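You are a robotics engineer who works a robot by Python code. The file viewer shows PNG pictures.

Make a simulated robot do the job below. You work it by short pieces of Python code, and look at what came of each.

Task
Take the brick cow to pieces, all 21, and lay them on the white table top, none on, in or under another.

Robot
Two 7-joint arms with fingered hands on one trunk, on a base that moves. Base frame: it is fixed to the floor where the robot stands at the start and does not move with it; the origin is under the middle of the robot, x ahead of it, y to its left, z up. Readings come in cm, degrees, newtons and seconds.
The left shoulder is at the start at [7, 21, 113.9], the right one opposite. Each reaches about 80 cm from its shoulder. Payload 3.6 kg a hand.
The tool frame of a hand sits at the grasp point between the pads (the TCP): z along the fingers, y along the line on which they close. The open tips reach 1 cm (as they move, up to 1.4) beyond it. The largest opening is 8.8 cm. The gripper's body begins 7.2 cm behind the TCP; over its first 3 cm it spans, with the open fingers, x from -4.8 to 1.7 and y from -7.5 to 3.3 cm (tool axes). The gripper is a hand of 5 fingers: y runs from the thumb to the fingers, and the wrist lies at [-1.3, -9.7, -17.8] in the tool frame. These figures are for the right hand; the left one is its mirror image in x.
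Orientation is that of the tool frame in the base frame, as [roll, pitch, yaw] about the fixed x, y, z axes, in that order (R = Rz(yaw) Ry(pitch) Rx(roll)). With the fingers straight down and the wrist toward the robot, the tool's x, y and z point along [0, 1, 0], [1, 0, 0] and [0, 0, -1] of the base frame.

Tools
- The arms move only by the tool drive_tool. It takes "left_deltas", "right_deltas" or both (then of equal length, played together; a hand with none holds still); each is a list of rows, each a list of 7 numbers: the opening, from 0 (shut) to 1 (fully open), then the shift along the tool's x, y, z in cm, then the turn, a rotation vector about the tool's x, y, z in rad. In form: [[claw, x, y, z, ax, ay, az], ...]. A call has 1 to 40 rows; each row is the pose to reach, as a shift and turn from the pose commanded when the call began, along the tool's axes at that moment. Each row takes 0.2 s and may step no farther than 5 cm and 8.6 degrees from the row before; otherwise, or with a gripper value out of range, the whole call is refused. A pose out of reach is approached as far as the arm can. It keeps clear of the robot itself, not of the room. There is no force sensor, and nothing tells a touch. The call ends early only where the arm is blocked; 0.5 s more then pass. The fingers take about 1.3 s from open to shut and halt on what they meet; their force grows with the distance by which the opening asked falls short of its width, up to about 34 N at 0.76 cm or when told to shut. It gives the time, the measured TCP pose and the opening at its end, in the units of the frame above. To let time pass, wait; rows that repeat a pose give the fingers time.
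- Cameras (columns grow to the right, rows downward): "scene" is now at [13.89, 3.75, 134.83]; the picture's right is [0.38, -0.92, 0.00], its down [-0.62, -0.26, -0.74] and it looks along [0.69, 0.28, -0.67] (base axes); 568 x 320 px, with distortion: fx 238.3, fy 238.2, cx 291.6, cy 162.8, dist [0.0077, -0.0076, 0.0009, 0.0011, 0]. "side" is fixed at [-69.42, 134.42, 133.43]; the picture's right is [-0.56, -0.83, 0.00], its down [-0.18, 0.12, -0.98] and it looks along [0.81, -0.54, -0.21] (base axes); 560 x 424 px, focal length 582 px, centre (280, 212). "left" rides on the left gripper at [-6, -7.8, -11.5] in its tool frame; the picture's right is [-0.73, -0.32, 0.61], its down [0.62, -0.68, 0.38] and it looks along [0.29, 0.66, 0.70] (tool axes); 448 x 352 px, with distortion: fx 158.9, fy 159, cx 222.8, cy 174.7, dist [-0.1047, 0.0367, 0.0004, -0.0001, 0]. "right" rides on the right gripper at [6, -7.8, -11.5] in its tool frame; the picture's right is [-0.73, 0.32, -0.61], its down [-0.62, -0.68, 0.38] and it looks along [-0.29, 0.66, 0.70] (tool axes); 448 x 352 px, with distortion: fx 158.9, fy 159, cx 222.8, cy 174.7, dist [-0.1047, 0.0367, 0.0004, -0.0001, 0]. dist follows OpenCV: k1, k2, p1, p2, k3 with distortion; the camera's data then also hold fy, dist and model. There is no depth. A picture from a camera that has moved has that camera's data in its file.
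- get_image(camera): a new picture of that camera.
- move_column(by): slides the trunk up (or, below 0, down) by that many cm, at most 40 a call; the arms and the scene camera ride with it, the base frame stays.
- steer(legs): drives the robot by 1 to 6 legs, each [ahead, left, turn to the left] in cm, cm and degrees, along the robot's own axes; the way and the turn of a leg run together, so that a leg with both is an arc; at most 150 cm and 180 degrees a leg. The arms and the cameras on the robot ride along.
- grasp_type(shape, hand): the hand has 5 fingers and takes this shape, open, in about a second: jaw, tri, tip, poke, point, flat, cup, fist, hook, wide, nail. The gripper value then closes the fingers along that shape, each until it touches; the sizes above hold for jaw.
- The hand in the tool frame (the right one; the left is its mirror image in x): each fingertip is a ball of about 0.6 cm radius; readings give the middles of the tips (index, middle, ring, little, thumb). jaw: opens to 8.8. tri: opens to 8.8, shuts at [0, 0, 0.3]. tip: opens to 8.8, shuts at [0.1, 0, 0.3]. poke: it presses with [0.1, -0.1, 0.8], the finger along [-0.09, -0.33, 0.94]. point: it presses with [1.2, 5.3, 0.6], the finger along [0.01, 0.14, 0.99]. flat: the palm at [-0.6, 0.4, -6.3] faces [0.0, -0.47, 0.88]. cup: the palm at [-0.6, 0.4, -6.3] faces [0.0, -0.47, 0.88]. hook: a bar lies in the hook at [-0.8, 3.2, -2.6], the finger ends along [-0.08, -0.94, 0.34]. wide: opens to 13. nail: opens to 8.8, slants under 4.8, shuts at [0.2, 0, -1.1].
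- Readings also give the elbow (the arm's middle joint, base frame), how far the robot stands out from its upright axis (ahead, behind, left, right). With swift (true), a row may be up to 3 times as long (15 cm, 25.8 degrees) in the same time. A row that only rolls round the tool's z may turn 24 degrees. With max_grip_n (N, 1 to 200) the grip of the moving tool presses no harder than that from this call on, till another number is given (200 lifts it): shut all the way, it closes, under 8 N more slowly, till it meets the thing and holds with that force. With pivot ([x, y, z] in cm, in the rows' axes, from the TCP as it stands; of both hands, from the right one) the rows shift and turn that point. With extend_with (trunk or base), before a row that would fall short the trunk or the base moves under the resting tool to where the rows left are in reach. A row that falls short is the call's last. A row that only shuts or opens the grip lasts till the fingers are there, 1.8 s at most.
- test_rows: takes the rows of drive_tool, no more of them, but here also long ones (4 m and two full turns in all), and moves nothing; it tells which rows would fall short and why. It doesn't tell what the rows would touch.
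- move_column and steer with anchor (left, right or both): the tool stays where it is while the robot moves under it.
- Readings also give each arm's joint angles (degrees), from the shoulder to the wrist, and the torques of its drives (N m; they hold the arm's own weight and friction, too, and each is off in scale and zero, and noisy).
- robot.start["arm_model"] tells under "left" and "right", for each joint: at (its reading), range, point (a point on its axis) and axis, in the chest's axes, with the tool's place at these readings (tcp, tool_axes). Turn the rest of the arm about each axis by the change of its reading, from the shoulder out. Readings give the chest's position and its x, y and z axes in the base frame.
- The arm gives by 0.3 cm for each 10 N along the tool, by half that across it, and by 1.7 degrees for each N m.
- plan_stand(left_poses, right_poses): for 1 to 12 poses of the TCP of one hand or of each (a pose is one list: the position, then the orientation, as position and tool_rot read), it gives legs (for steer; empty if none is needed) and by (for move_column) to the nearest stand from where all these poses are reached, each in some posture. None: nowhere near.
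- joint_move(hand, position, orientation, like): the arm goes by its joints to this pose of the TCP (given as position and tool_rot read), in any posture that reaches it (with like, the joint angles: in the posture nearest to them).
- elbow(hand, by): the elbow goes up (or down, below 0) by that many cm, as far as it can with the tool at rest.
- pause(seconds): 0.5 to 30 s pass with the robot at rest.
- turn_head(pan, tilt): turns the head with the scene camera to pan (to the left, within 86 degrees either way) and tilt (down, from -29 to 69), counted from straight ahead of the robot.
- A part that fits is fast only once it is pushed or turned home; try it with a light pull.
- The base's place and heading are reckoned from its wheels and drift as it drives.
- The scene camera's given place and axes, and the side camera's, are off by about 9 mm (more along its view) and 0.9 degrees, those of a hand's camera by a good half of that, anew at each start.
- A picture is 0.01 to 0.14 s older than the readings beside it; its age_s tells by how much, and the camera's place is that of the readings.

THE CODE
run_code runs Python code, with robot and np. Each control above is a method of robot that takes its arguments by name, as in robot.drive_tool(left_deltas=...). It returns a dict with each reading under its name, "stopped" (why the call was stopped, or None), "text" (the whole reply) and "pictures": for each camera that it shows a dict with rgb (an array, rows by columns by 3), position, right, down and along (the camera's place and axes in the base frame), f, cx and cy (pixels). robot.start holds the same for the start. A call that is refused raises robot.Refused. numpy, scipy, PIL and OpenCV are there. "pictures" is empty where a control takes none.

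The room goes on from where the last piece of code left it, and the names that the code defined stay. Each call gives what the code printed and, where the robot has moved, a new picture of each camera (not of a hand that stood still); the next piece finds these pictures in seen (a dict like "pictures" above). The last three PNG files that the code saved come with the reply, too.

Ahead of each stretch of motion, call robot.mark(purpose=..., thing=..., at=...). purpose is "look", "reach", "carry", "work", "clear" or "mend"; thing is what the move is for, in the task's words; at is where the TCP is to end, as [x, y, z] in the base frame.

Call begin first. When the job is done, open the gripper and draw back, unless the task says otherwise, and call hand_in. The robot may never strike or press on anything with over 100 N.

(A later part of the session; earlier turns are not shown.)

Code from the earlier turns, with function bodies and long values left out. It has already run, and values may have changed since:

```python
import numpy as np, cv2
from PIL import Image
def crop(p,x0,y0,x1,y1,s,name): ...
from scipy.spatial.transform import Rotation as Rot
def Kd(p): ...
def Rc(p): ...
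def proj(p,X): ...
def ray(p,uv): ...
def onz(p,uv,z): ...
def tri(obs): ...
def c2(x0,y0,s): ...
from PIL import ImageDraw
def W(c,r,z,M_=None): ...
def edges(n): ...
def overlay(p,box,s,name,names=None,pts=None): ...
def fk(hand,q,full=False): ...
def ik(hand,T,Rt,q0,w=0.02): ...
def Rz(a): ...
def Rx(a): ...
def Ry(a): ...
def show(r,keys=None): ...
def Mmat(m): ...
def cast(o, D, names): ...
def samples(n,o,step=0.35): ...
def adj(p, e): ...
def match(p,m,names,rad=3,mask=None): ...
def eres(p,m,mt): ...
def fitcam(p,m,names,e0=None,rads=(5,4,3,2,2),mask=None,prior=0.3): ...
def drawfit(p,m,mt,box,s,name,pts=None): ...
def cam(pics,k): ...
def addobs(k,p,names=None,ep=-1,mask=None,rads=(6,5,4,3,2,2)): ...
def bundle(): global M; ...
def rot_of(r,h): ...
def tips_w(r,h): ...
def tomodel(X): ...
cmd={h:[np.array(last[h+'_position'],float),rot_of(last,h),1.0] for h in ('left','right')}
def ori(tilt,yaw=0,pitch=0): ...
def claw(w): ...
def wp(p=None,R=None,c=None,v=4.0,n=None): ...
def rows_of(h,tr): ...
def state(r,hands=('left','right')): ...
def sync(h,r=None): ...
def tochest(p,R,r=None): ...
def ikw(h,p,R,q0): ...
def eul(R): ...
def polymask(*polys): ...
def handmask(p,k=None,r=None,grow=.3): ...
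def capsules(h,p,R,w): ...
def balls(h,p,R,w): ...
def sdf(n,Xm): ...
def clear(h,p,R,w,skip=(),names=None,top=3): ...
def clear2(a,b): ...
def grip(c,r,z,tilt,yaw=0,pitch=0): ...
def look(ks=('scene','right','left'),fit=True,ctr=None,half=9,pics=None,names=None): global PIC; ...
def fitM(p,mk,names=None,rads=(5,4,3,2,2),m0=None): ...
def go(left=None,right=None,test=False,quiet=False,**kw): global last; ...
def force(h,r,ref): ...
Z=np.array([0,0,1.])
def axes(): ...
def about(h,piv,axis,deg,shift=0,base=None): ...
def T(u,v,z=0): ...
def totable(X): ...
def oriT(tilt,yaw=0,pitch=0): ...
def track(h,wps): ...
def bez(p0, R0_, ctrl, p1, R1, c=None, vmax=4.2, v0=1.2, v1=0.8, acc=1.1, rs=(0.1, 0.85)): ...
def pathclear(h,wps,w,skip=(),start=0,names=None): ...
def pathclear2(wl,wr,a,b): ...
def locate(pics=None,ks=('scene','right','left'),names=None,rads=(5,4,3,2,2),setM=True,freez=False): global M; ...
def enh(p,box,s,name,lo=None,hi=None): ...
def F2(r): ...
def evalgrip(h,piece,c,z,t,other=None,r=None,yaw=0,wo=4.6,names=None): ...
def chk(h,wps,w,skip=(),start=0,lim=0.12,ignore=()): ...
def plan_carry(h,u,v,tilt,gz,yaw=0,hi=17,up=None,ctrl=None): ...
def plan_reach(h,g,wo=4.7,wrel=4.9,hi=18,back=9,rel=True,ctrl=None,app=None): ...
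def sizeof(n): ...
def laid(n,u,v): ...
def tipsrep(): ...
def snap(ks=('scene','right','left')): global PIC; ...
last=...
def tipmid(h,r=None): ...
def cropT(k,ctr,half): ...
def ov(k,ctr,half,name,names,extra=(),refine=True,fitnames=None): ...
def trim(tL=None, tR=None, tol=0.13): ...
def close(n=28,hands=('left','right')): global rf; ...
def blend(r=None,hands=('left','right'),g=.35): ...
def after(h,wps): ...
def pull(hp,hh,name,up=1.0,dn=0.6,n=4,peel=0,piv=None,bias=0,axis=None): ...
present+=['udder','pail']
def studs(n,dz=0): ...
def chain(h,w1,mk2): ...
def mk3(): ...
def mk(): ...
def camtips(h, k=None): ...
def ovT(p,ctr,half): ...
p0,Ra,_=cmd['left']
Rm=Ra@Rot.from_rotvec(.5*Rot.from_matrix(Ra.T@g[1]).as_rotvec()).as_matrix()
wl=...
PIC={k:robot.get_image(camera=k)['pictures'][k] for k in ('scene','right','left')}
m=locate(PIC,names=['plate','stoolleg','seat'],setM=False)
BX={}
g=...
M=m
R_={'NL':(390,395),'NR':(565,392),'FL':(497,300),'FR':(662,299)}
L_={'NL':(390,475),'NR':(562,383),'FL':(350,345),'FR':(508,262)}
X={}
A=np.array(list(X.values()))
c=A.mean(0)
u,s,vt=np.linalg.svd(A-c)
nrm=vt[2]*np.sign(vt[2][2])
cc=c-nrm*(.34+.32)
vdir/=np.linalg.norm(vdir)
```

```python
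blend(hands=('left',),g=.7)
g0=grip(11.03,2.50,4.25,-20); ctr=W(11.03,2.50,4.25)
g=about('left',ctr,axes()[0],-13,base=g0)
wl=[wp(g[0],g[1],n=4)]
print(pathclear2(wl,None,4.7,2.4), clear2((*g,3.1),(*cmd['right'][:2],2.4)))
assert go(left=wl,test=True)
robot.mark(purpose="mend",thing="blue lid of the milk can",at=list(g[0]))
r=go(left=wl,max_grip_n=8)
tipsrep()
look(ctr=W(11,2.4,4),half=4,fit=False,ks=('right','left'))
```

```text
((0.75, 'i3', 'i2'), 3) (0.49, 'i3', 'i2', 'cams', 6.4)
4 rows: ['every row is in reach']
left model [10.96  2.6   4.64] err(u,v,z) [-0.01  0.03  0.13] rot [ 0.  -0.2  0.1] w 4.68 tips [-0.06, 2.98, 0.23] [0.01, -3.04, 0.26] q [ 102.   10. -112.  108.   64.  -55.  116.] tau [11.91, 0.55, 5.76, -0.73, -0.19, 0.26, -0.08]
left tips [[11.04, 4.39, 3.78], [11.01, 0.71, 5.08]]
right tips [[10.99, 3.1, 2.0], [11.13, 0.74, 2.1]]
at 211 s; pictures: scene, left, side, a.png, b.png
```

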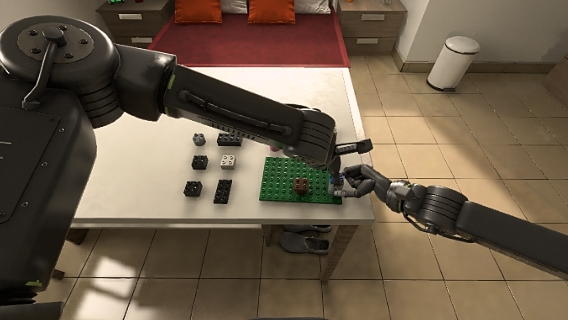

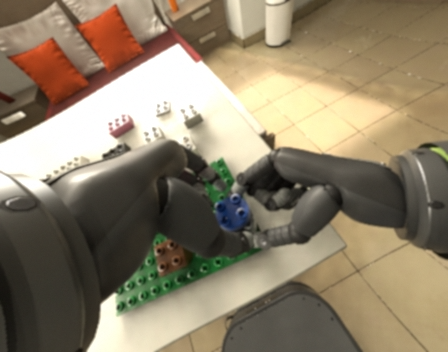

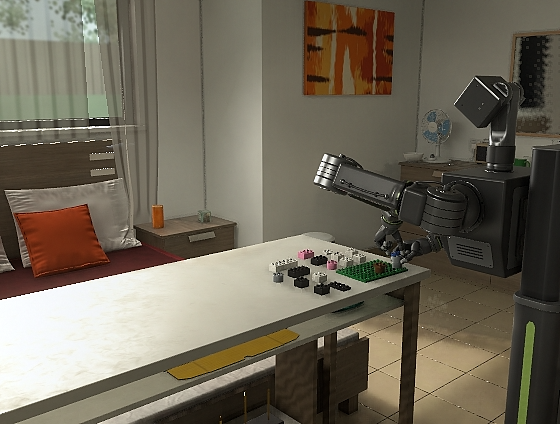

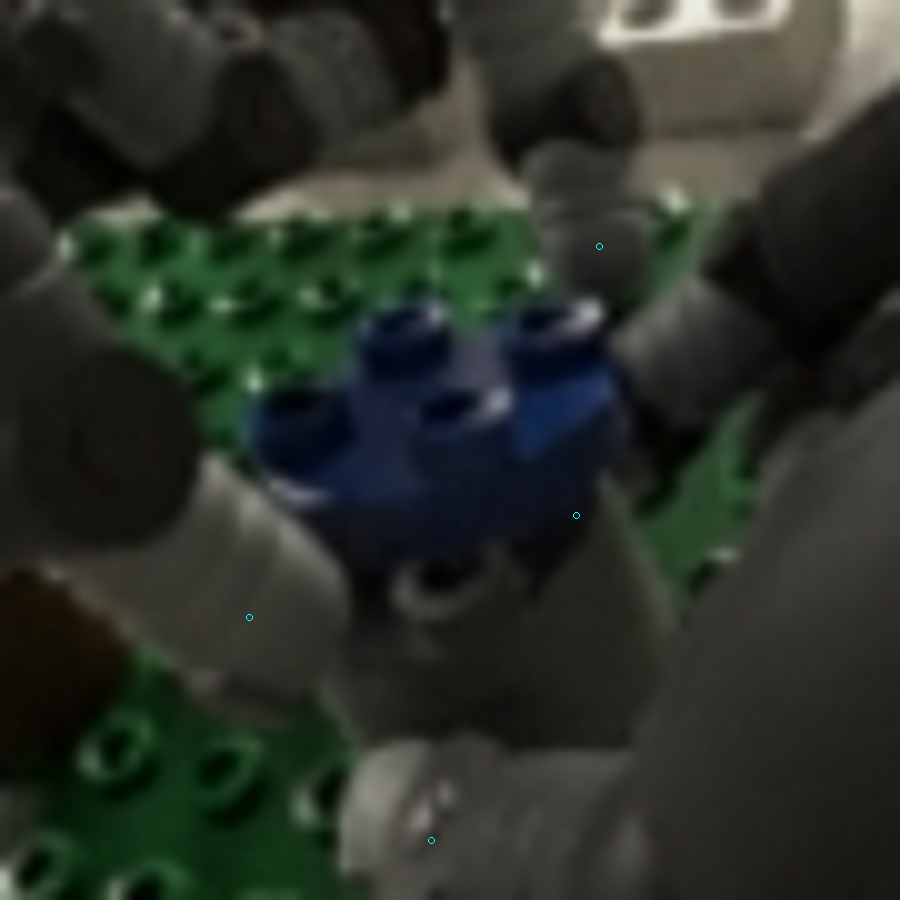

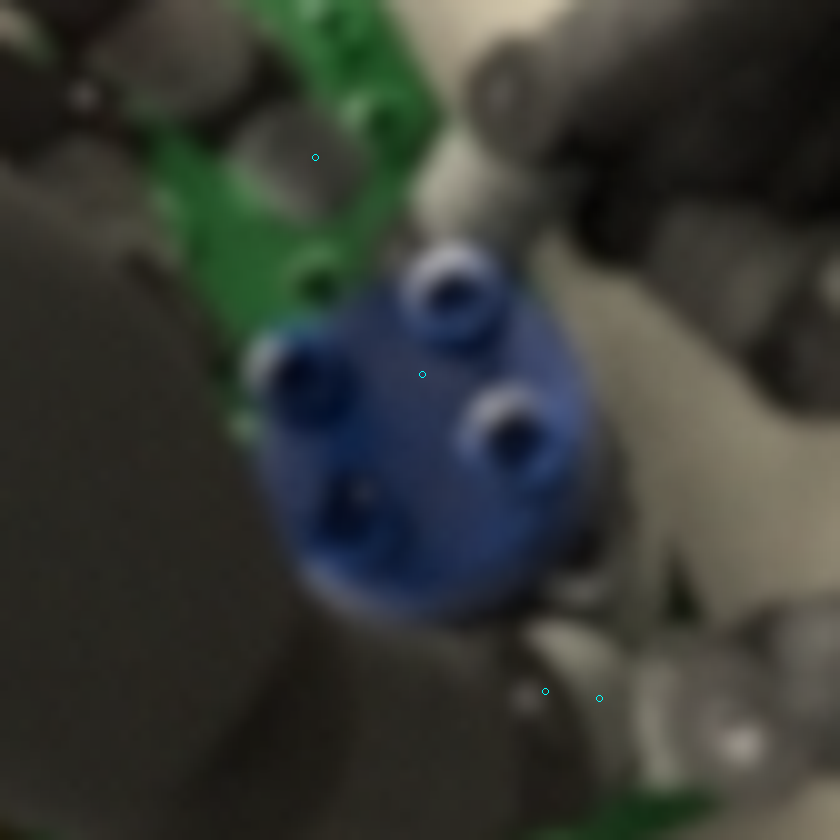

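```python
R_={'NL':(300,408),'NR':(455,405),'FL':(402,322),'FR':(547,321)}
L_={'NL':(350,510),'NR':(517,435),'FL':(295,374),'FR':(452,292)}
BX={};SC={}
for k in ('right','left'):
    p=cam(PIC,k); ctr=W(11,2.4,4); uv=proj(p,ctr)[0]; hp=int(min(150,4*p['f']/max(4,(ctr-p['position'])@p['along']))); SC[k]=max(2,int(900/(2*hp))); BX[k]=np.array([int(uv[0])-hp,int(uv[1])-hp])
X={}
for n in R_:
    obs=[(cam(PIC,k),(np.array(D[n])+.5)/SC[k]-.5+BX[k]) for k,D in (('right',R_),('left',L_))]
    x,res=tri(obs); X[n]=x; print(n,tomodel(x),res)
A=np.array(list(X.values())); c=A.mean(0); u,s,vt=np.linalg.svd(A-c); nrm=vt[2]*np.sign(vt[2][2]); cc=c-nrm*.66
tp=tips_w(last,'left')[[0,4]]; print('tips over lid mid-plane',(tp-cc)@nrm,'lid',tomodel(cc),'tips mid',tomodel(tp.mean(0)))
off=float(np.clip(((tp-cc)@nrm).mean(),0,.3))
pe=cmd['left'][0]-off*nrm
r=go(left=[wp(pe,n=1),wp(c=claw(3.8),n=1),wp(c=0,n=1)],max_grip_n=7,quiet=True)
tipsrep(); print(last['left_fingertips'],last['left_grip_width'])
look(ctr=W(11,2.4,4),half=4,fit=False,ks=('right','left'))
```

```text
NL [10.48  2.02  5.1 ] [array([-0.5,  0.4]), array([ 0.1, -0.7])]
NR [11.49  1.98  5.21] [array([-0.9,  0.8]), array([ 0.2, -1.1])]
FL [10.48  2.97  4.68] [array([-0.9,  0.7]), array([ 0.2, -1.1])]
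FR [11.49  2.95  4.75] [array([-0.5,  0.4]), array([ 0.1, -0.6])]
tips over lid mid-plane [0.39 0.01] lid [11.    2.37  4.3 ] tips mid [11.02  2.55  4.43]
left tips [[11.0, 3.82, 3.71], [10.99, 1.36, 4.67]]
right tips [[11.0, 3.1, 1.97], [11.14, 0.74, 2.08]]
[[0.01, 1.99, 0.26], [0.62, -0.32, -4.62], [2.07, -0.6, -5.18], [2.97, -0.73, -5.65], [0.02, -2.05, 0.19]] 2.71
at 213 s; pictures: scene, left, side, a.png, b.png
```

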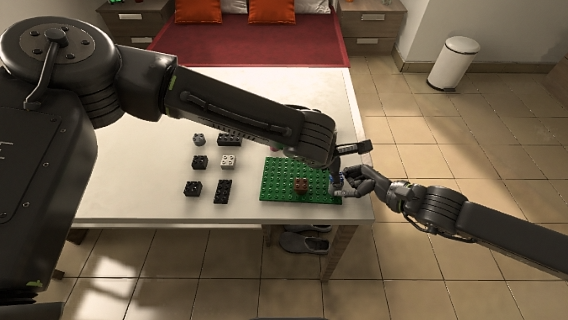

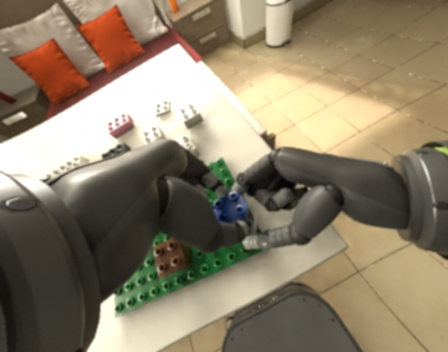

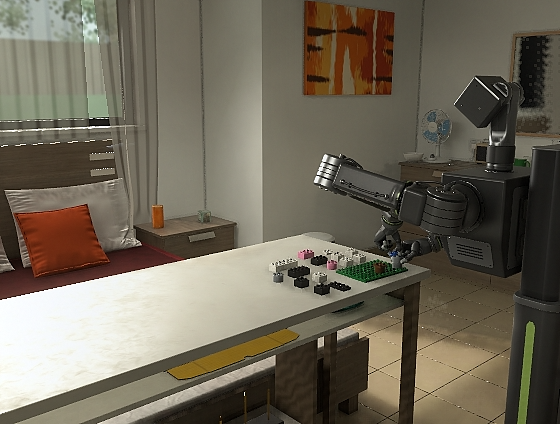

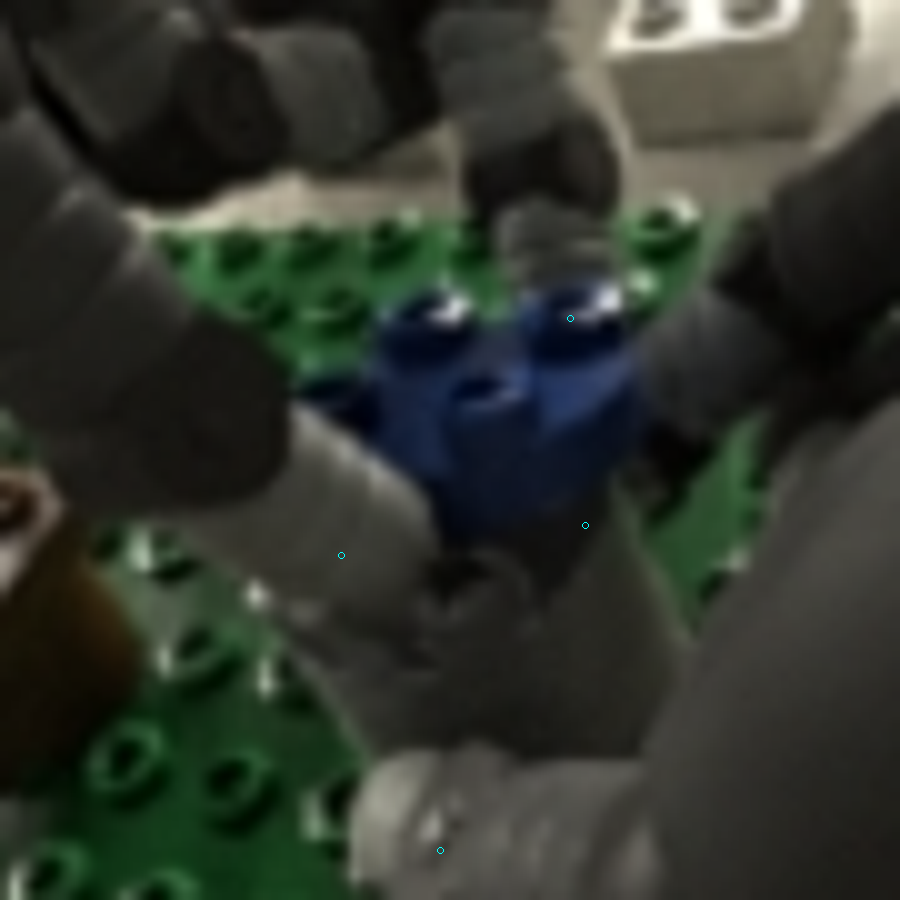

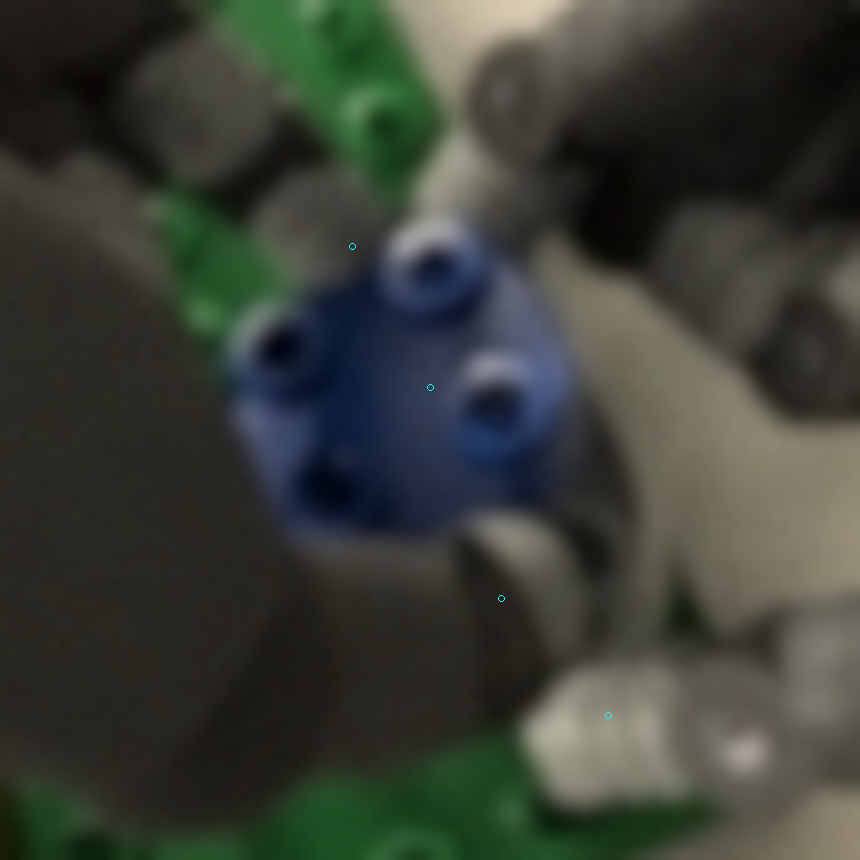

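```python
present.remove('lid')
blend(hands=('left',),g=.3)
p0=cmd['left'][0]; pe=T(-3,19.5,.7)
wl=plan_carry('left',-3,19.5,-20,.70,ctrl=[p0+5*Z,(p0+pe)/2+6*Z,pe+7*Z])
gR=grip(11.05,2.03,1.12,46)
wr=[wp(n=3),wp(cmd['right'][0]+.3*Z,c=claw(4.7),n=3),wp(gR[0],gR[1],n=5)]
print(pathclear('left',wl,3.1,start=2)); print(pathclear('right',wr,4.7,start=6)); print(pathclear2(wl,wr,3.1,4.7))
print(evalgrip('right','can1',11.05,1.12,46))
for t in (-25,-30,-20):
    for z in (3.0,3.15): print(t,z,evalgrip('left','can2',10.95,z,t,gR))
go(left=wl,right=wr,test=True)
```

```text
[((-0.06, 'table', 't3'), 10), ((0.55, 'table', 't3'), 9)]
[((0.06, 'plate', 't3'), 10), ((0.27, 'plate', 't3'), 9)]
((1.43, 'i3', 'i2'), 0)
([(0.31, 'plate', 't3'), (0.47, 'can2', 't3'), (0.57, 'can1', 'm2')], None)
-25 3.0 ([(0.47, 'can1', 't3'), (0.6, 'can2', 'm2'), (2.19, 'plate', 't3')], (0.08, 't3', 't3', 'cams', 2.0))
-25 3.15 ([(0.59, 'can1', 't3'), (0.74, 'can2', 'm2'), (2.34, 'plate', 't3')], (0.19, 't3', 't3', 'cams', 2.0))
-30 3.0 ([(0.47, 'can1', 't3'), (0.54, 'can2', 'm2'), (1.81, 'seat', 'l1')], (0.08, 't3', 't3', 'cams', 3.0))
-30 3.15 ([(0.59, 'can1', 't3'), (0.66, 'can2', 'm2'), (1.95, 'seat', 'l1')], (0.19, 't3', 't3', 'cams', 3.1))
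-20 3.0 ([(0.47, 'can1', 't3'), (0.7, 'can2', 'm2'), (2.19, 'plate', 't3')], (0.08, 't3', 't3', 'cams', 0.9))
-20 3.15 ([(0.59, 'can1', 't3'), (0.8, 'can2', 'i2'), (2.34, 'plate', 't3')], (0.19, 't3', 't3', 'cams', 1.0))
11 rows: ['every row is in reach']
at 213 s; pictures: scene, side
```

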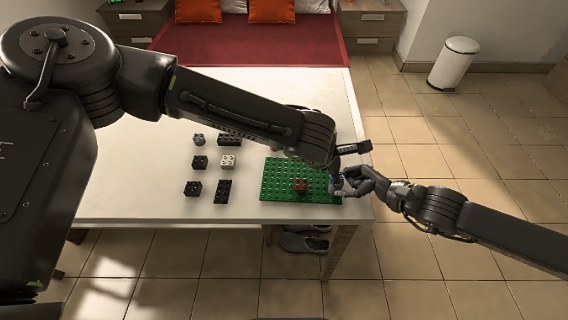

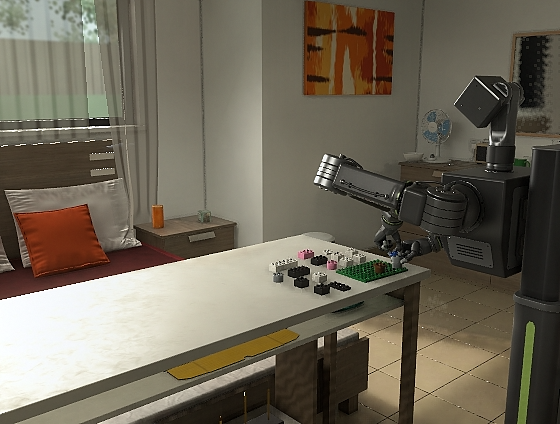

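```python
wl=plan_carry('left',-3,19.5,-20,.80,ctrl=[p0+5*Z,(p0+pe)/2+6*Z,pe+7*Z])
chk('left',wl,4.0,start=2,lim=.4,ignore=('table',))
robot.mark(purpose="carry",thing="blue lid of the milk can",at=list(wl[-1]['p']))
r=go(left=wl,right=wr,max_grip_n=8)
tipsrep(); print(totable(tips_w(last,'left')[[0,4]]))
look(ks=('left',),ctr=T(-3,19.5,.5),half=7,fit=False)
import shutil; shutil.copy('a.png','d.png')
look(ks=('right','scene'),ctr=W(11,2,2),half=7,fit=False)
Image.open('d.png').save('c.png')
```

```text
left clear [(0.3, 'laid neck', 'r1', 10), (0.92, 'laid neck', 'r1', 9)]
Traceback (most recent call last):
  File "code87", line 2, in <module>
    chk('left',wl,4.0,start=2,lim=.4,ignore=('table',))
    ~~~^^^^^^^^^^^^^^^^^^^^^^^^^^^^^^^^^^^^^^^^^^^^^^^^
  File "code24", line 8, in chk
    bad=sorted(bad)[:2]; print(h,'clear',bad); assert bad[0][0]>=lim,'too close'
                                                      ^^^^^^^^^^^^^^
AssertionError: too close
at 213 s; pictures: none, as the robot has not moved
```

```python
pe=T(-2.8,19.5,.8)
wl=plan_carry('left',-2.8,19.5,-15,.80,ctrl=[p0+5*Z,(p0+pe)/2+6*Z,pe+7*Z])
chk('left',wl,4.0,start=2,lim=.4,ignore=('table',))
assert go(left=wl,right=wr,test=True)
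robot.mark(purpose="carry",thing="blue lid of the milk can",at=list(wl[-1]['p']))
r=go(left=wl,right=wr,max_grip_n=8)
tipsrep(); print(totable(tips_w(last,'left')[[0,4]]))
look(ks=('left',),ctr=T(-3,19.5,.5),half=7,fit=False)
import shutil; shutil.copy('a.png','d.png')
look(ks=('right','scene'),ctr=W(11,2,2),half=7,fit=False)
Image.open('d.png').save('c.png')
```

```text
left clear [(0.65, 'laid neck', 'r1', 10), (1.26, 'laid neck', 'r1', 9)]
11 rows: ['every row is in reach']
left model [-2.3  10.88  0.34] err(u,v,z) [-0.2   0.02 -0.07] rot [ 0.1 -0.1  0.1] w 2.57 tips [-0.02, 1.93, 0.39] [0.04, -2.06, 0.26] q [  98.   36. -121.  100.   49.  -40.   95.] tau [11.35, 0.26, 5.42, 0.26, -0.11, 0.15, -0.06]
right model [11.22  2.07  1.26] err(u,v,z) [ 0.05 -0.01 -0.07] rot [-0.1 -0.1 -0.1] w 4.74 tips [0.01, 3.02, 0.38] [-0.04, -3.03, 0.07] q [  28.   66.  -56.  132. -150.   35.  -86.] tau [7.46, 5.57, 5.91, 3.4, -0.12, -0.4, -0.14]
left tips [[-2.28, 12.08, -0.03], [-2.23, 9.59, 0.07]]
right tips [[11.04, 3.96, 0.99], [11.2, 0.17, 1.19]]
[[-2.95 21.53  0.65]
 [-3.04 17.54  0.76]]
at 216 s; pictures: scene, right, left, side, a.png, b.png, c.png
```

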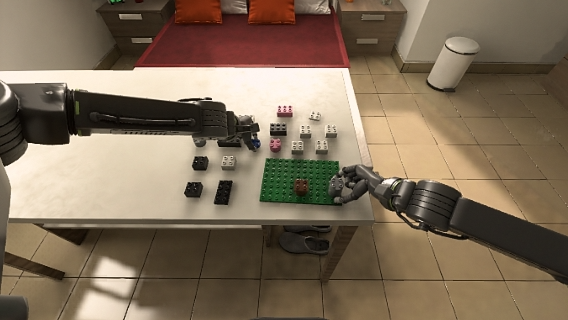

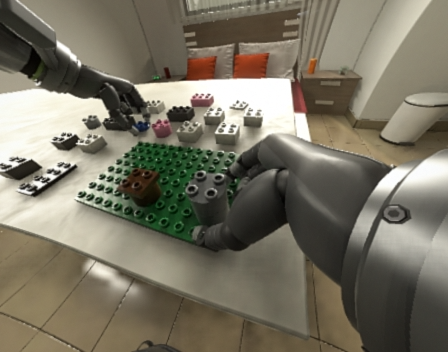

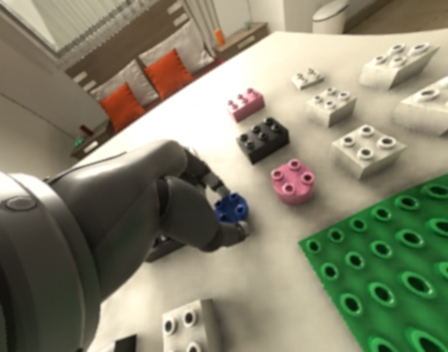

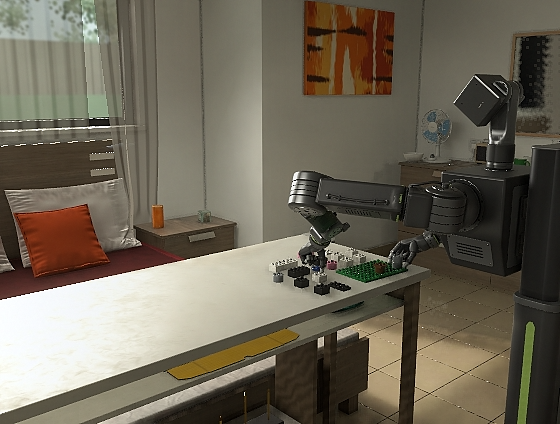

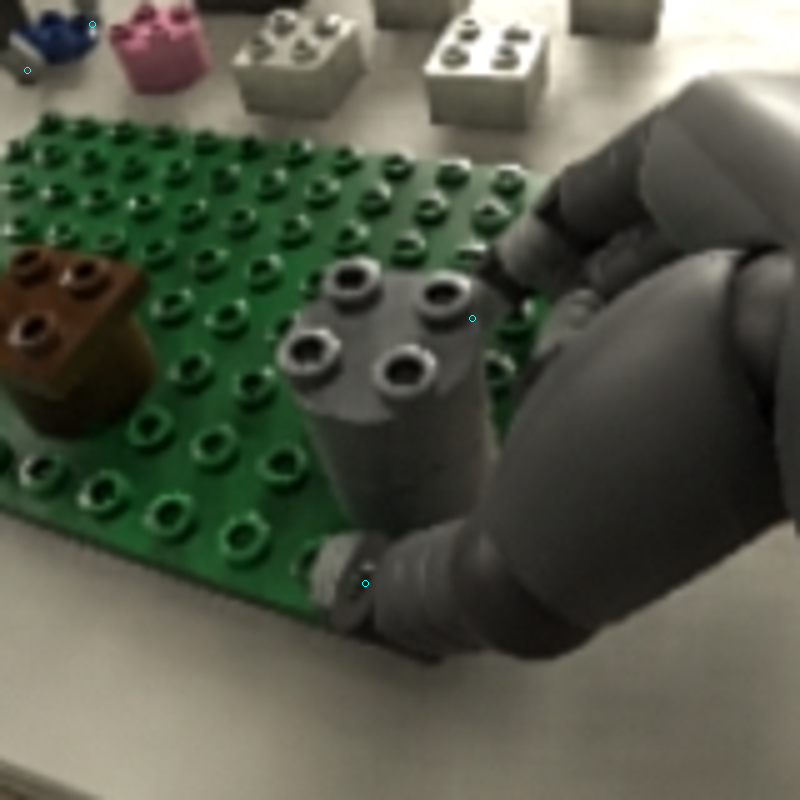

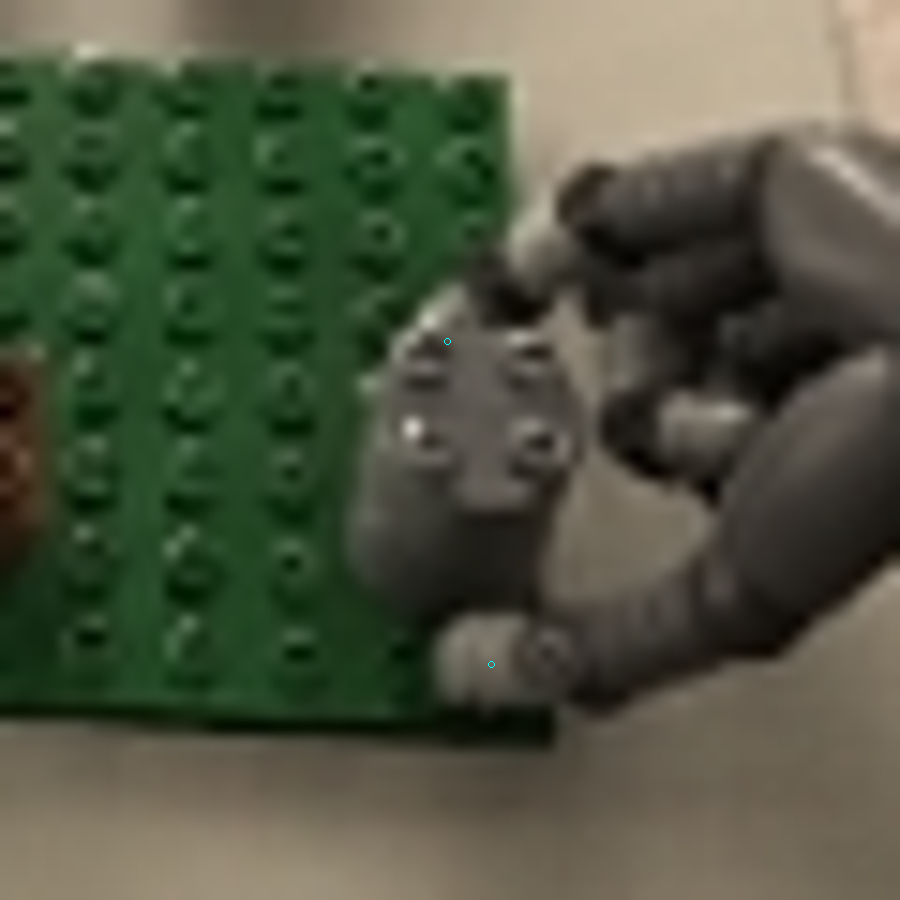

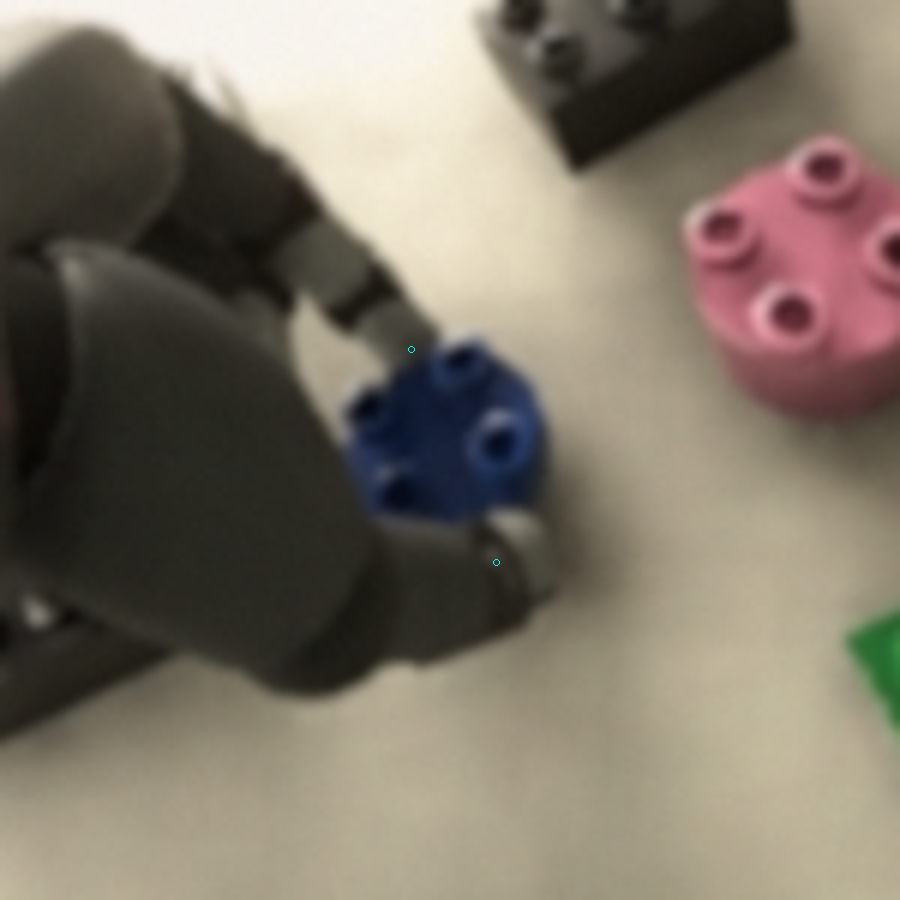

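```python
laid('lid',-2.9,19.5)
locate(PIC,ks=('scene','right'))
blend(g=.25)
gR=grip(11.03,2.03,1.12,46)
gL=grip(10.97,2.03,3.15,-28)
p0=cmd['left'][0]
wl=plan_reach('left',gL,ctrl=[p0+7*Z,(p0+gL[0])/2+9*Z,gL[0]-7*gL[1][:,2]])
wl[0]['c']=claw(4.4)
wr=[wp(n=len(track('left',wl))-3),wp(gR[0],gR[1],n=2)]
chk('left',wl,None,start=4,lim=.2); print(pathclear2(wl,wr,4.7,4.7)); print(evalgrip('left','can2',10.97,3.15,-28,gR)); print(gR[0]-cmd['right'][0])
assert go(left=wl,right=wr,test=True)
robot.mark(purpose="reach",thing="upper brick of the milk can",at=list(gL[0]))
r=go(left=wl,right=wr,max_grip_n=14)
tipsrep()
look(ks=('right','left'),ctr=W(11,2,2),half=6,fit=False)
```

```text
plate moved (u,v,z) [-0.07 -0.04  0.  ] yaw -0.21 | total [0.03 1.59 0.05] -2.7 {'scene': (201, 0.17), 'right': (153, 0.28)}
left clear [(0.61, 'can2', 't3', 12), (0.61, 'can2', 't3', 13)]
((0.15, 't3', 't3'), 13)
([(0.59, 'can1', 't3'), (0.68, 'can2', 'm2'), (2.17, 'seat', 'l1')], (0.15, 't3', 't3', 'cams', 2.6))
[-0.08  0.13  0.02]
14 rows: ['every row is in reach']
left model [10.94  2.2   3.23] err(u,v,z) [ 0.1   0.2  -0.19] rot [ 0.4 -0.1  0.4] w 4.68 tips [0.06, 2.95, 0.4] [0.01, -2.98, 0.21] q [  93.   16. -111.  119.   33.  -63.  132.] tau [10.47, 0.1, 5.79, 0.49, -0.46, 0.11, -0.02]
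right model [11.11  2.14  1.34] err(u,v,z) [-0.08  0.1   0.01] rot [-0.1 -0.1  0.1] w 4.74 tips [0.01, 3.02, 0.38] [-0.04, -3.03, 0.07] q [  29.   66.  -56.  132. -149.   36.  -86.] tau [6.73, 6.08, 6.2, 3.53, -0.06, -0.62, -0.19]
left tips [[11.01, 4.05, 2.86], [11.01, 0.34, 3.02]]
right tips [[10.93, 4.02, 1.07], [11.1, 0.24, 1.27]]
at 220 s; pictures: scene, left, side, a.png, b.png
```

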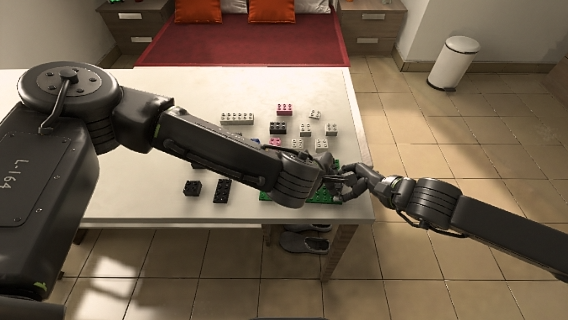

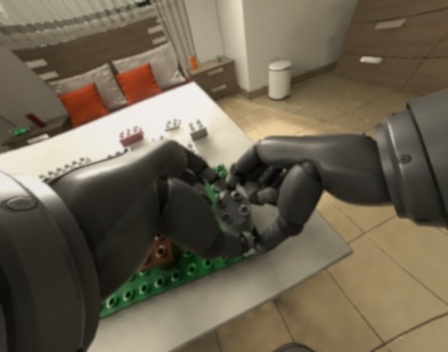

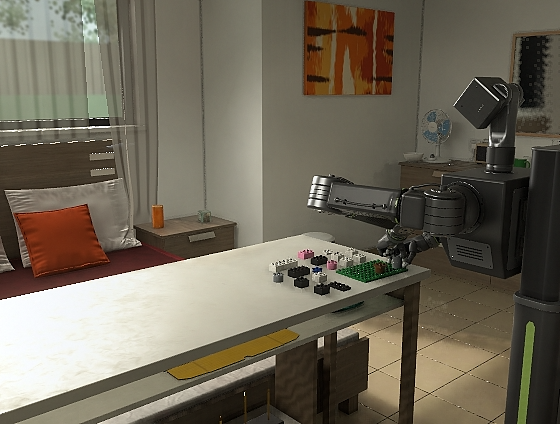

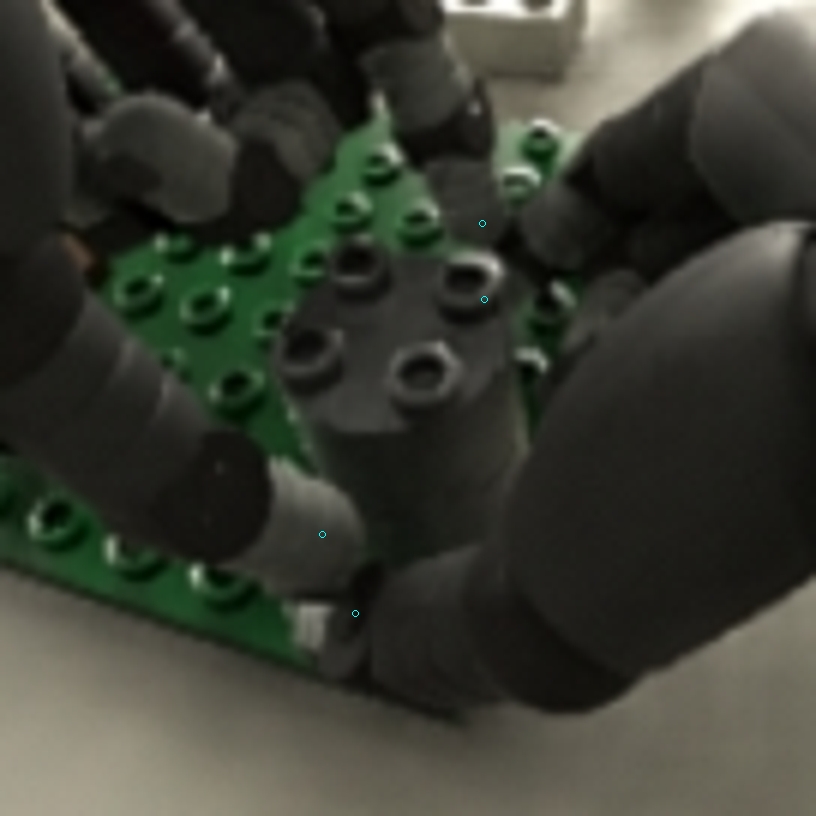

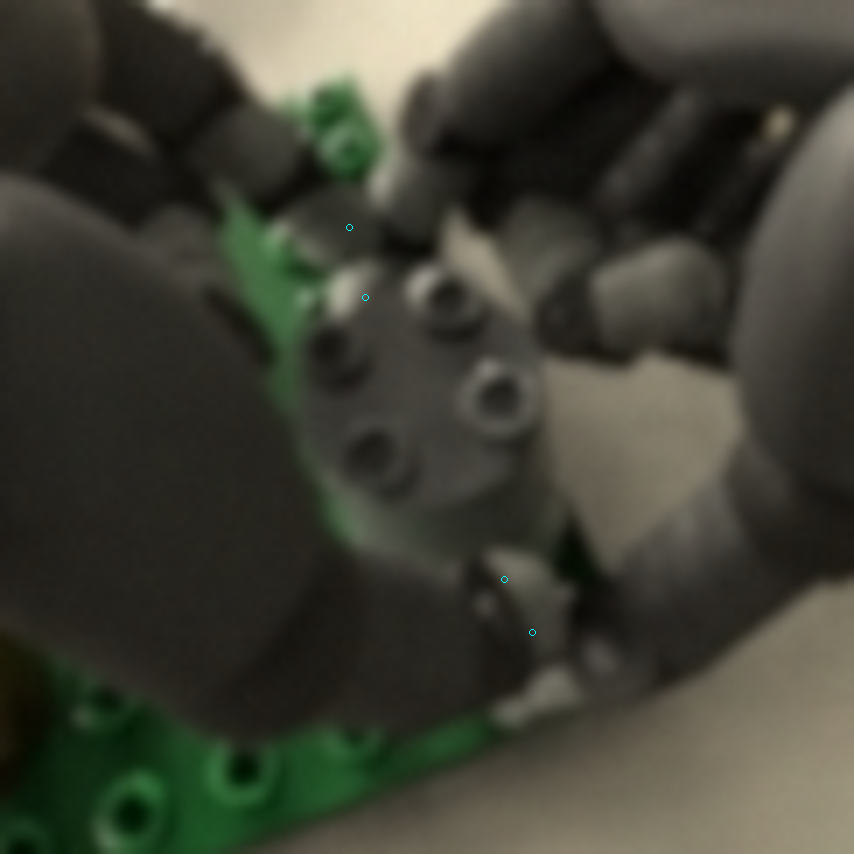

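```python
def tri4(R_,L_,ctr,half):
    BX={};SC={};X={}
    for k in ('right','left'):
        p=cam(PIC,k); uv=proj(p,ctr)[0]; hp=int(min(150,half*p['f']/max(4,(ctr-p['position'])@p['along']))); SC[k]=max(2,int(900/(2*hp))); BX[k]=np.array([int(uv[0])-hp,int(uv[1])-hp])
    for n in R_:
        obs=[(cam(PIC,k),(np.array(D[n])+.5)/SC[k]-.5+BX[k]) for k,D in (('right',R_),('left',L_))]
        x,res=tri(obs); X[n]=x; print(n,tomodel(x),res)
    A=np.array(list(X.values())); print('mean',tomodel(A.mean(0))); return A
A=tri4({'NL':(311,349),'NR':(424,373),'FL':(358,264),'FR':(471,281)},{'NL':(372,452),'NR':(498,395),'FL':(332,350),'FR':(448,297)},W(11,2,2),6)
```

```text
NL [10.47  1.47  4.02] [array([-0.8,  1.4]), array([-0.2, -1.5])]
NR [11.5   1.44  4.16] [array([-0.6,  1.1]), array([-0.1, -1.1])]
FL [10.47  2.42  4.1 ] [array([-0.7,  1.3]), array([-0.1, -1.4])]
FR [11.5   2.46  4.1 ] [array([-0.7,  1.3]), array([-0.1, -1.3])]
mean [10.99  1.95  4.09]
at 220 s; pictures: none, as the robot has not moved
```

```python
U,V=axes()
rf=last
r=go(left=[wp(cmd['left'][0]-.28*V+.12*Z,c=claw(3.9),n=1),wp(c=0,n=1)],right=[wp(cmd['right'][0]-.18*V,c=claw(3.9),n=1),wp(c=0,n=1)],max_grip_n=26,quiet=True); F2(r); tipsrep()
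for h in ('left','right'):
    t=r[h+'_fingertips']; print(h,'span %.2f'%(t[0][1]-t[4][1]))
tl=tomodel(tips_w(last,'left')[[0,4]]); tr_=tomodel(tips_w(last,'right')[[0,4]])
ok=all(3.4<r[h+'_fingertips'][0][1]-r[h+'_fingertips'][4][1]<4.1 for h in ('left','right')) and tl[:,2].min()>2.5 and tl[:,2].max()<3.6 and abs(tl[:,0]-11).max()<.3
print(ok)
if ok:
    r=pull('left','right','upper brick of the milk can',up=.8,dn=.55,n=5,peel=6,piv=W(11,1,1.92)); tipsrep()
look(ks=('right','left'),ctr=W(11,2,2),half=6,fit=False)
```

```text
F L [ 2.37  1.56 -1.8 ] R [-1.01 -0.59  0.38]
left tips [[10.93, 3.01, 3.28], [10.95, 0.76, 3.39]]
right tips [[11.01, 3.08, 1.23], [11.04, 0.78, 1.19]]
left span 3.61
right span 3.68
True
left model [10.9   1.81  4.33] err(u,v,z) [ 0.04  0.04 -0.15] rot [-0.1 -0.2  0.1] w 2.38 tips [0.03, 1.7, 0.28] [-0.04, -1.91, 0.16] q [  93.   15. -112.  122.   26.  -67.  134.] tau [11.09, -0.01, 6.11, 0.93, -0.5, -0.05, -0.06]
right model [11.1   1.95  1.03] err(u,v,z) [-0.1  -0.01  0.25] rot [0.1 0.1 0.3] w 2.49 tips [0.09, 1.77, 0.33] [0.17, -1.9, 0.16] q [  28.   66.  -56.  132. -151.   35.  -86.] tau [3.95, 7.04, 2.86, 1.13, 0.07, 1.29, -0.38]
F L [ 2.03  1.36 -2.38] R [-1.78 -0.41 10.25]
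left tips [[10.97, 2.89, 4.24], [10.98, 0.64, 4.01]]
right tips [[10.91, 3.06, 0.87], [10.96, 0.77, 1.03]]
at 223 s; pictures: scene, right, left, side, a.png, b.png
```

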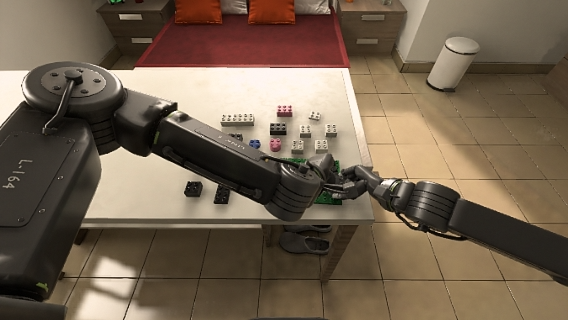

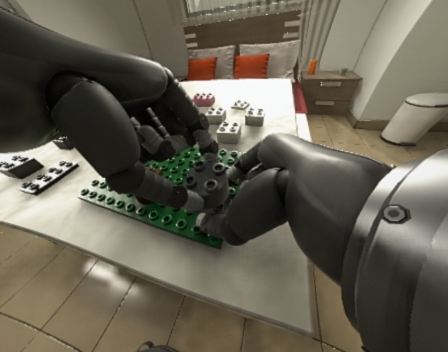

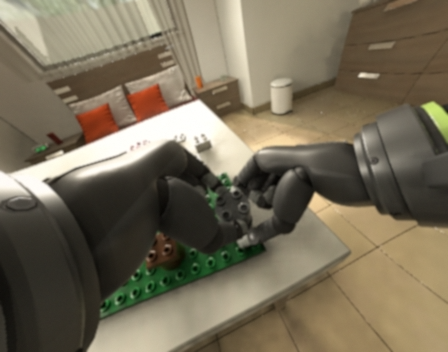

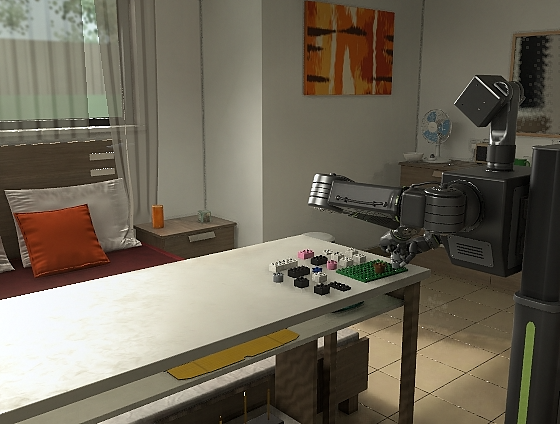

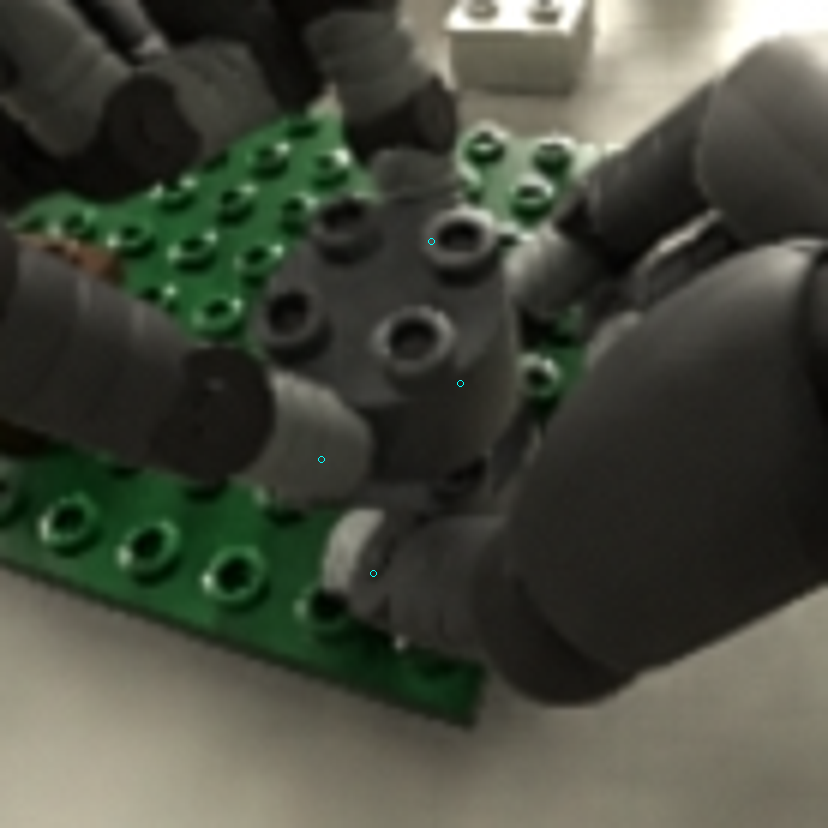

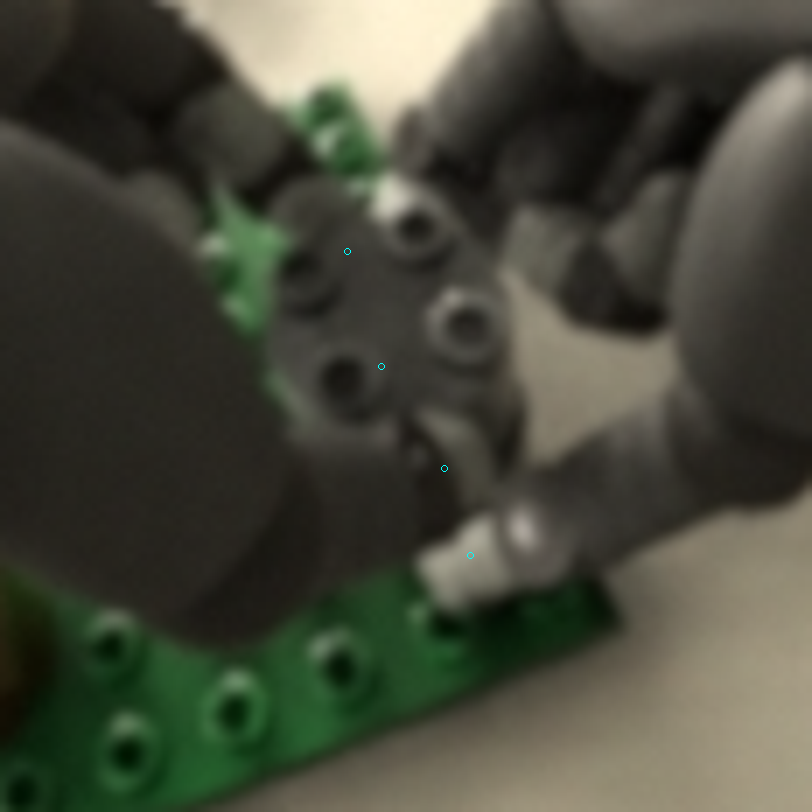

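```python
present.remove('can2')
blend(hands=('left',),g=.25)
p0=cmd['left'][0]; pe=T(-23,4.5,1.45)
wl=plan_carry('left',-23,4.5,-28,1.45,ctrl=[p0+6*Z,(p0+pe)/2+11*Z,pe+8*Z])
wr=[wp(n=2),wp(cmd['right'][0]+.35*Z,n=2)]
chk('left',wl,3.6,start=2,lim=.3); print(pathclear2(wl,wr,3.1,3.1))
for t in (-40,-45,-50,-55):
    for z in (1.05,1.15): print(t,z,evalgrip('left','stoolleg',5.98,z,t,cmd['right'][:2]))
assert go(left=wl,right=wr,test=True)
robot.mark(purpose="carry",thing="upper brick of the milk can",at=list(wl[-1]['p']))
r=go(left=wl,right=wr,max_grip_n=14)
print(totable(tips_w(last,'left')[[0,4]]))
look(ks=('left',),ctr=T(-23,4.5,.5),half=7,fit=False)
shutil.copy('a.png','d.png')
look(ks=('right','scene'),ctr=W(8,2,2),half=9,fit=False)
Image.open('d.png').save('c.png')
```

```text
left clear [(0.68, 'table', 't3', 14), (1.29, 'table', 't3', 13)]
((2.08, 't3', 't2'), 0)
-40 1.05 ([(0.24, 'plate', 't3'), (0.31, 'seat', 'm2'), (0.45, 'stoolleg', 'm2')], (6.66, 't3', 't3', 'cams', 12.8))
-40 1.15 ([(0.34, 'plate', 't3'), (0.34, 'seat', 'm2'), (0.51, 'stoolleg', 'm2')], (6.66, 't3', 't3', 'cams', 12.8))
-45 1.05 ([(0.24, 'plate', 't3'), (0.42, 'seat', 'm2'), (0.5, 'stoolleg', 'm2')], (6.66, 't3', 't3', 'cams', 13.9))
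-45 1.15 ([(0.34, 'plate', 't3'), (0.42, 'seat', 't3'), (0.53, 'stoolleg', 'm2')], (6.66, 't3', 't3', 'cams', 13.9))
-50 1.05 ([(0.12, 'plate', 'l1'), (0.49, 'seat', 't3'), (0.57, 'stoolleg', 'm2')], (6.66, 't3', 't3', 'cams', 15.0))
-50 1.15 ([(0.22, 'plate', 'l1'), (0.43, 'seat', 't3'), (0.58, 'stoolleg', 'm2')], (6.66, 't3', 't3', 'cams', 15.0))
-55 1.05 ([(-0.42, 'plate', 'l1'), (0.51, 'seat', 't3'), (0.56, 'table', 'l1')], (6.66, 't3', 't3', 'cams', 16.1))
-55 1.15 ([(-0.32, 'plate', 'l1'), (0.45, 'seat', 't3'), (0.66, 'table', 'l1')], (6.66, 't3', 't3', 'cams', 16.1))
15 rows: ['every row is in reach']
left model [-14.42   0.83   0.9 ] err(u,v,z) [-0.1  -0.09 -0.13] rot [ 0.2 -0.4  0.2] w 2.38 tips [-0.08, 1.84, 0.32] [-0.04, -1.91, 0.16] q [ 104.   92. -128.  122.   74.  -24.   44.] tau [3.24, -1.39, 5.07, 0.82, -0.08, 0.35, -0.13]
right model [11.16  2.07  1.22] err(u,v,z) [-0.    0.17  0.09] rot [ 0.  -0.1  0.1] w 2.62 tips [0.05, 1.74, 0.31] [0.03, -1.99, 0.15] q [  28.   66.  -56.  132. -150.   36.  -86.] tau [5.44, 5.34, 4.45, 2.61, -0.07, 0.07, -0.32]
[[-23.03   6.32   1.34]
 [-23.13   2.57   1.45]]
at 226 s; pictures: scene, left, side, a.png, b.png, c.png
```

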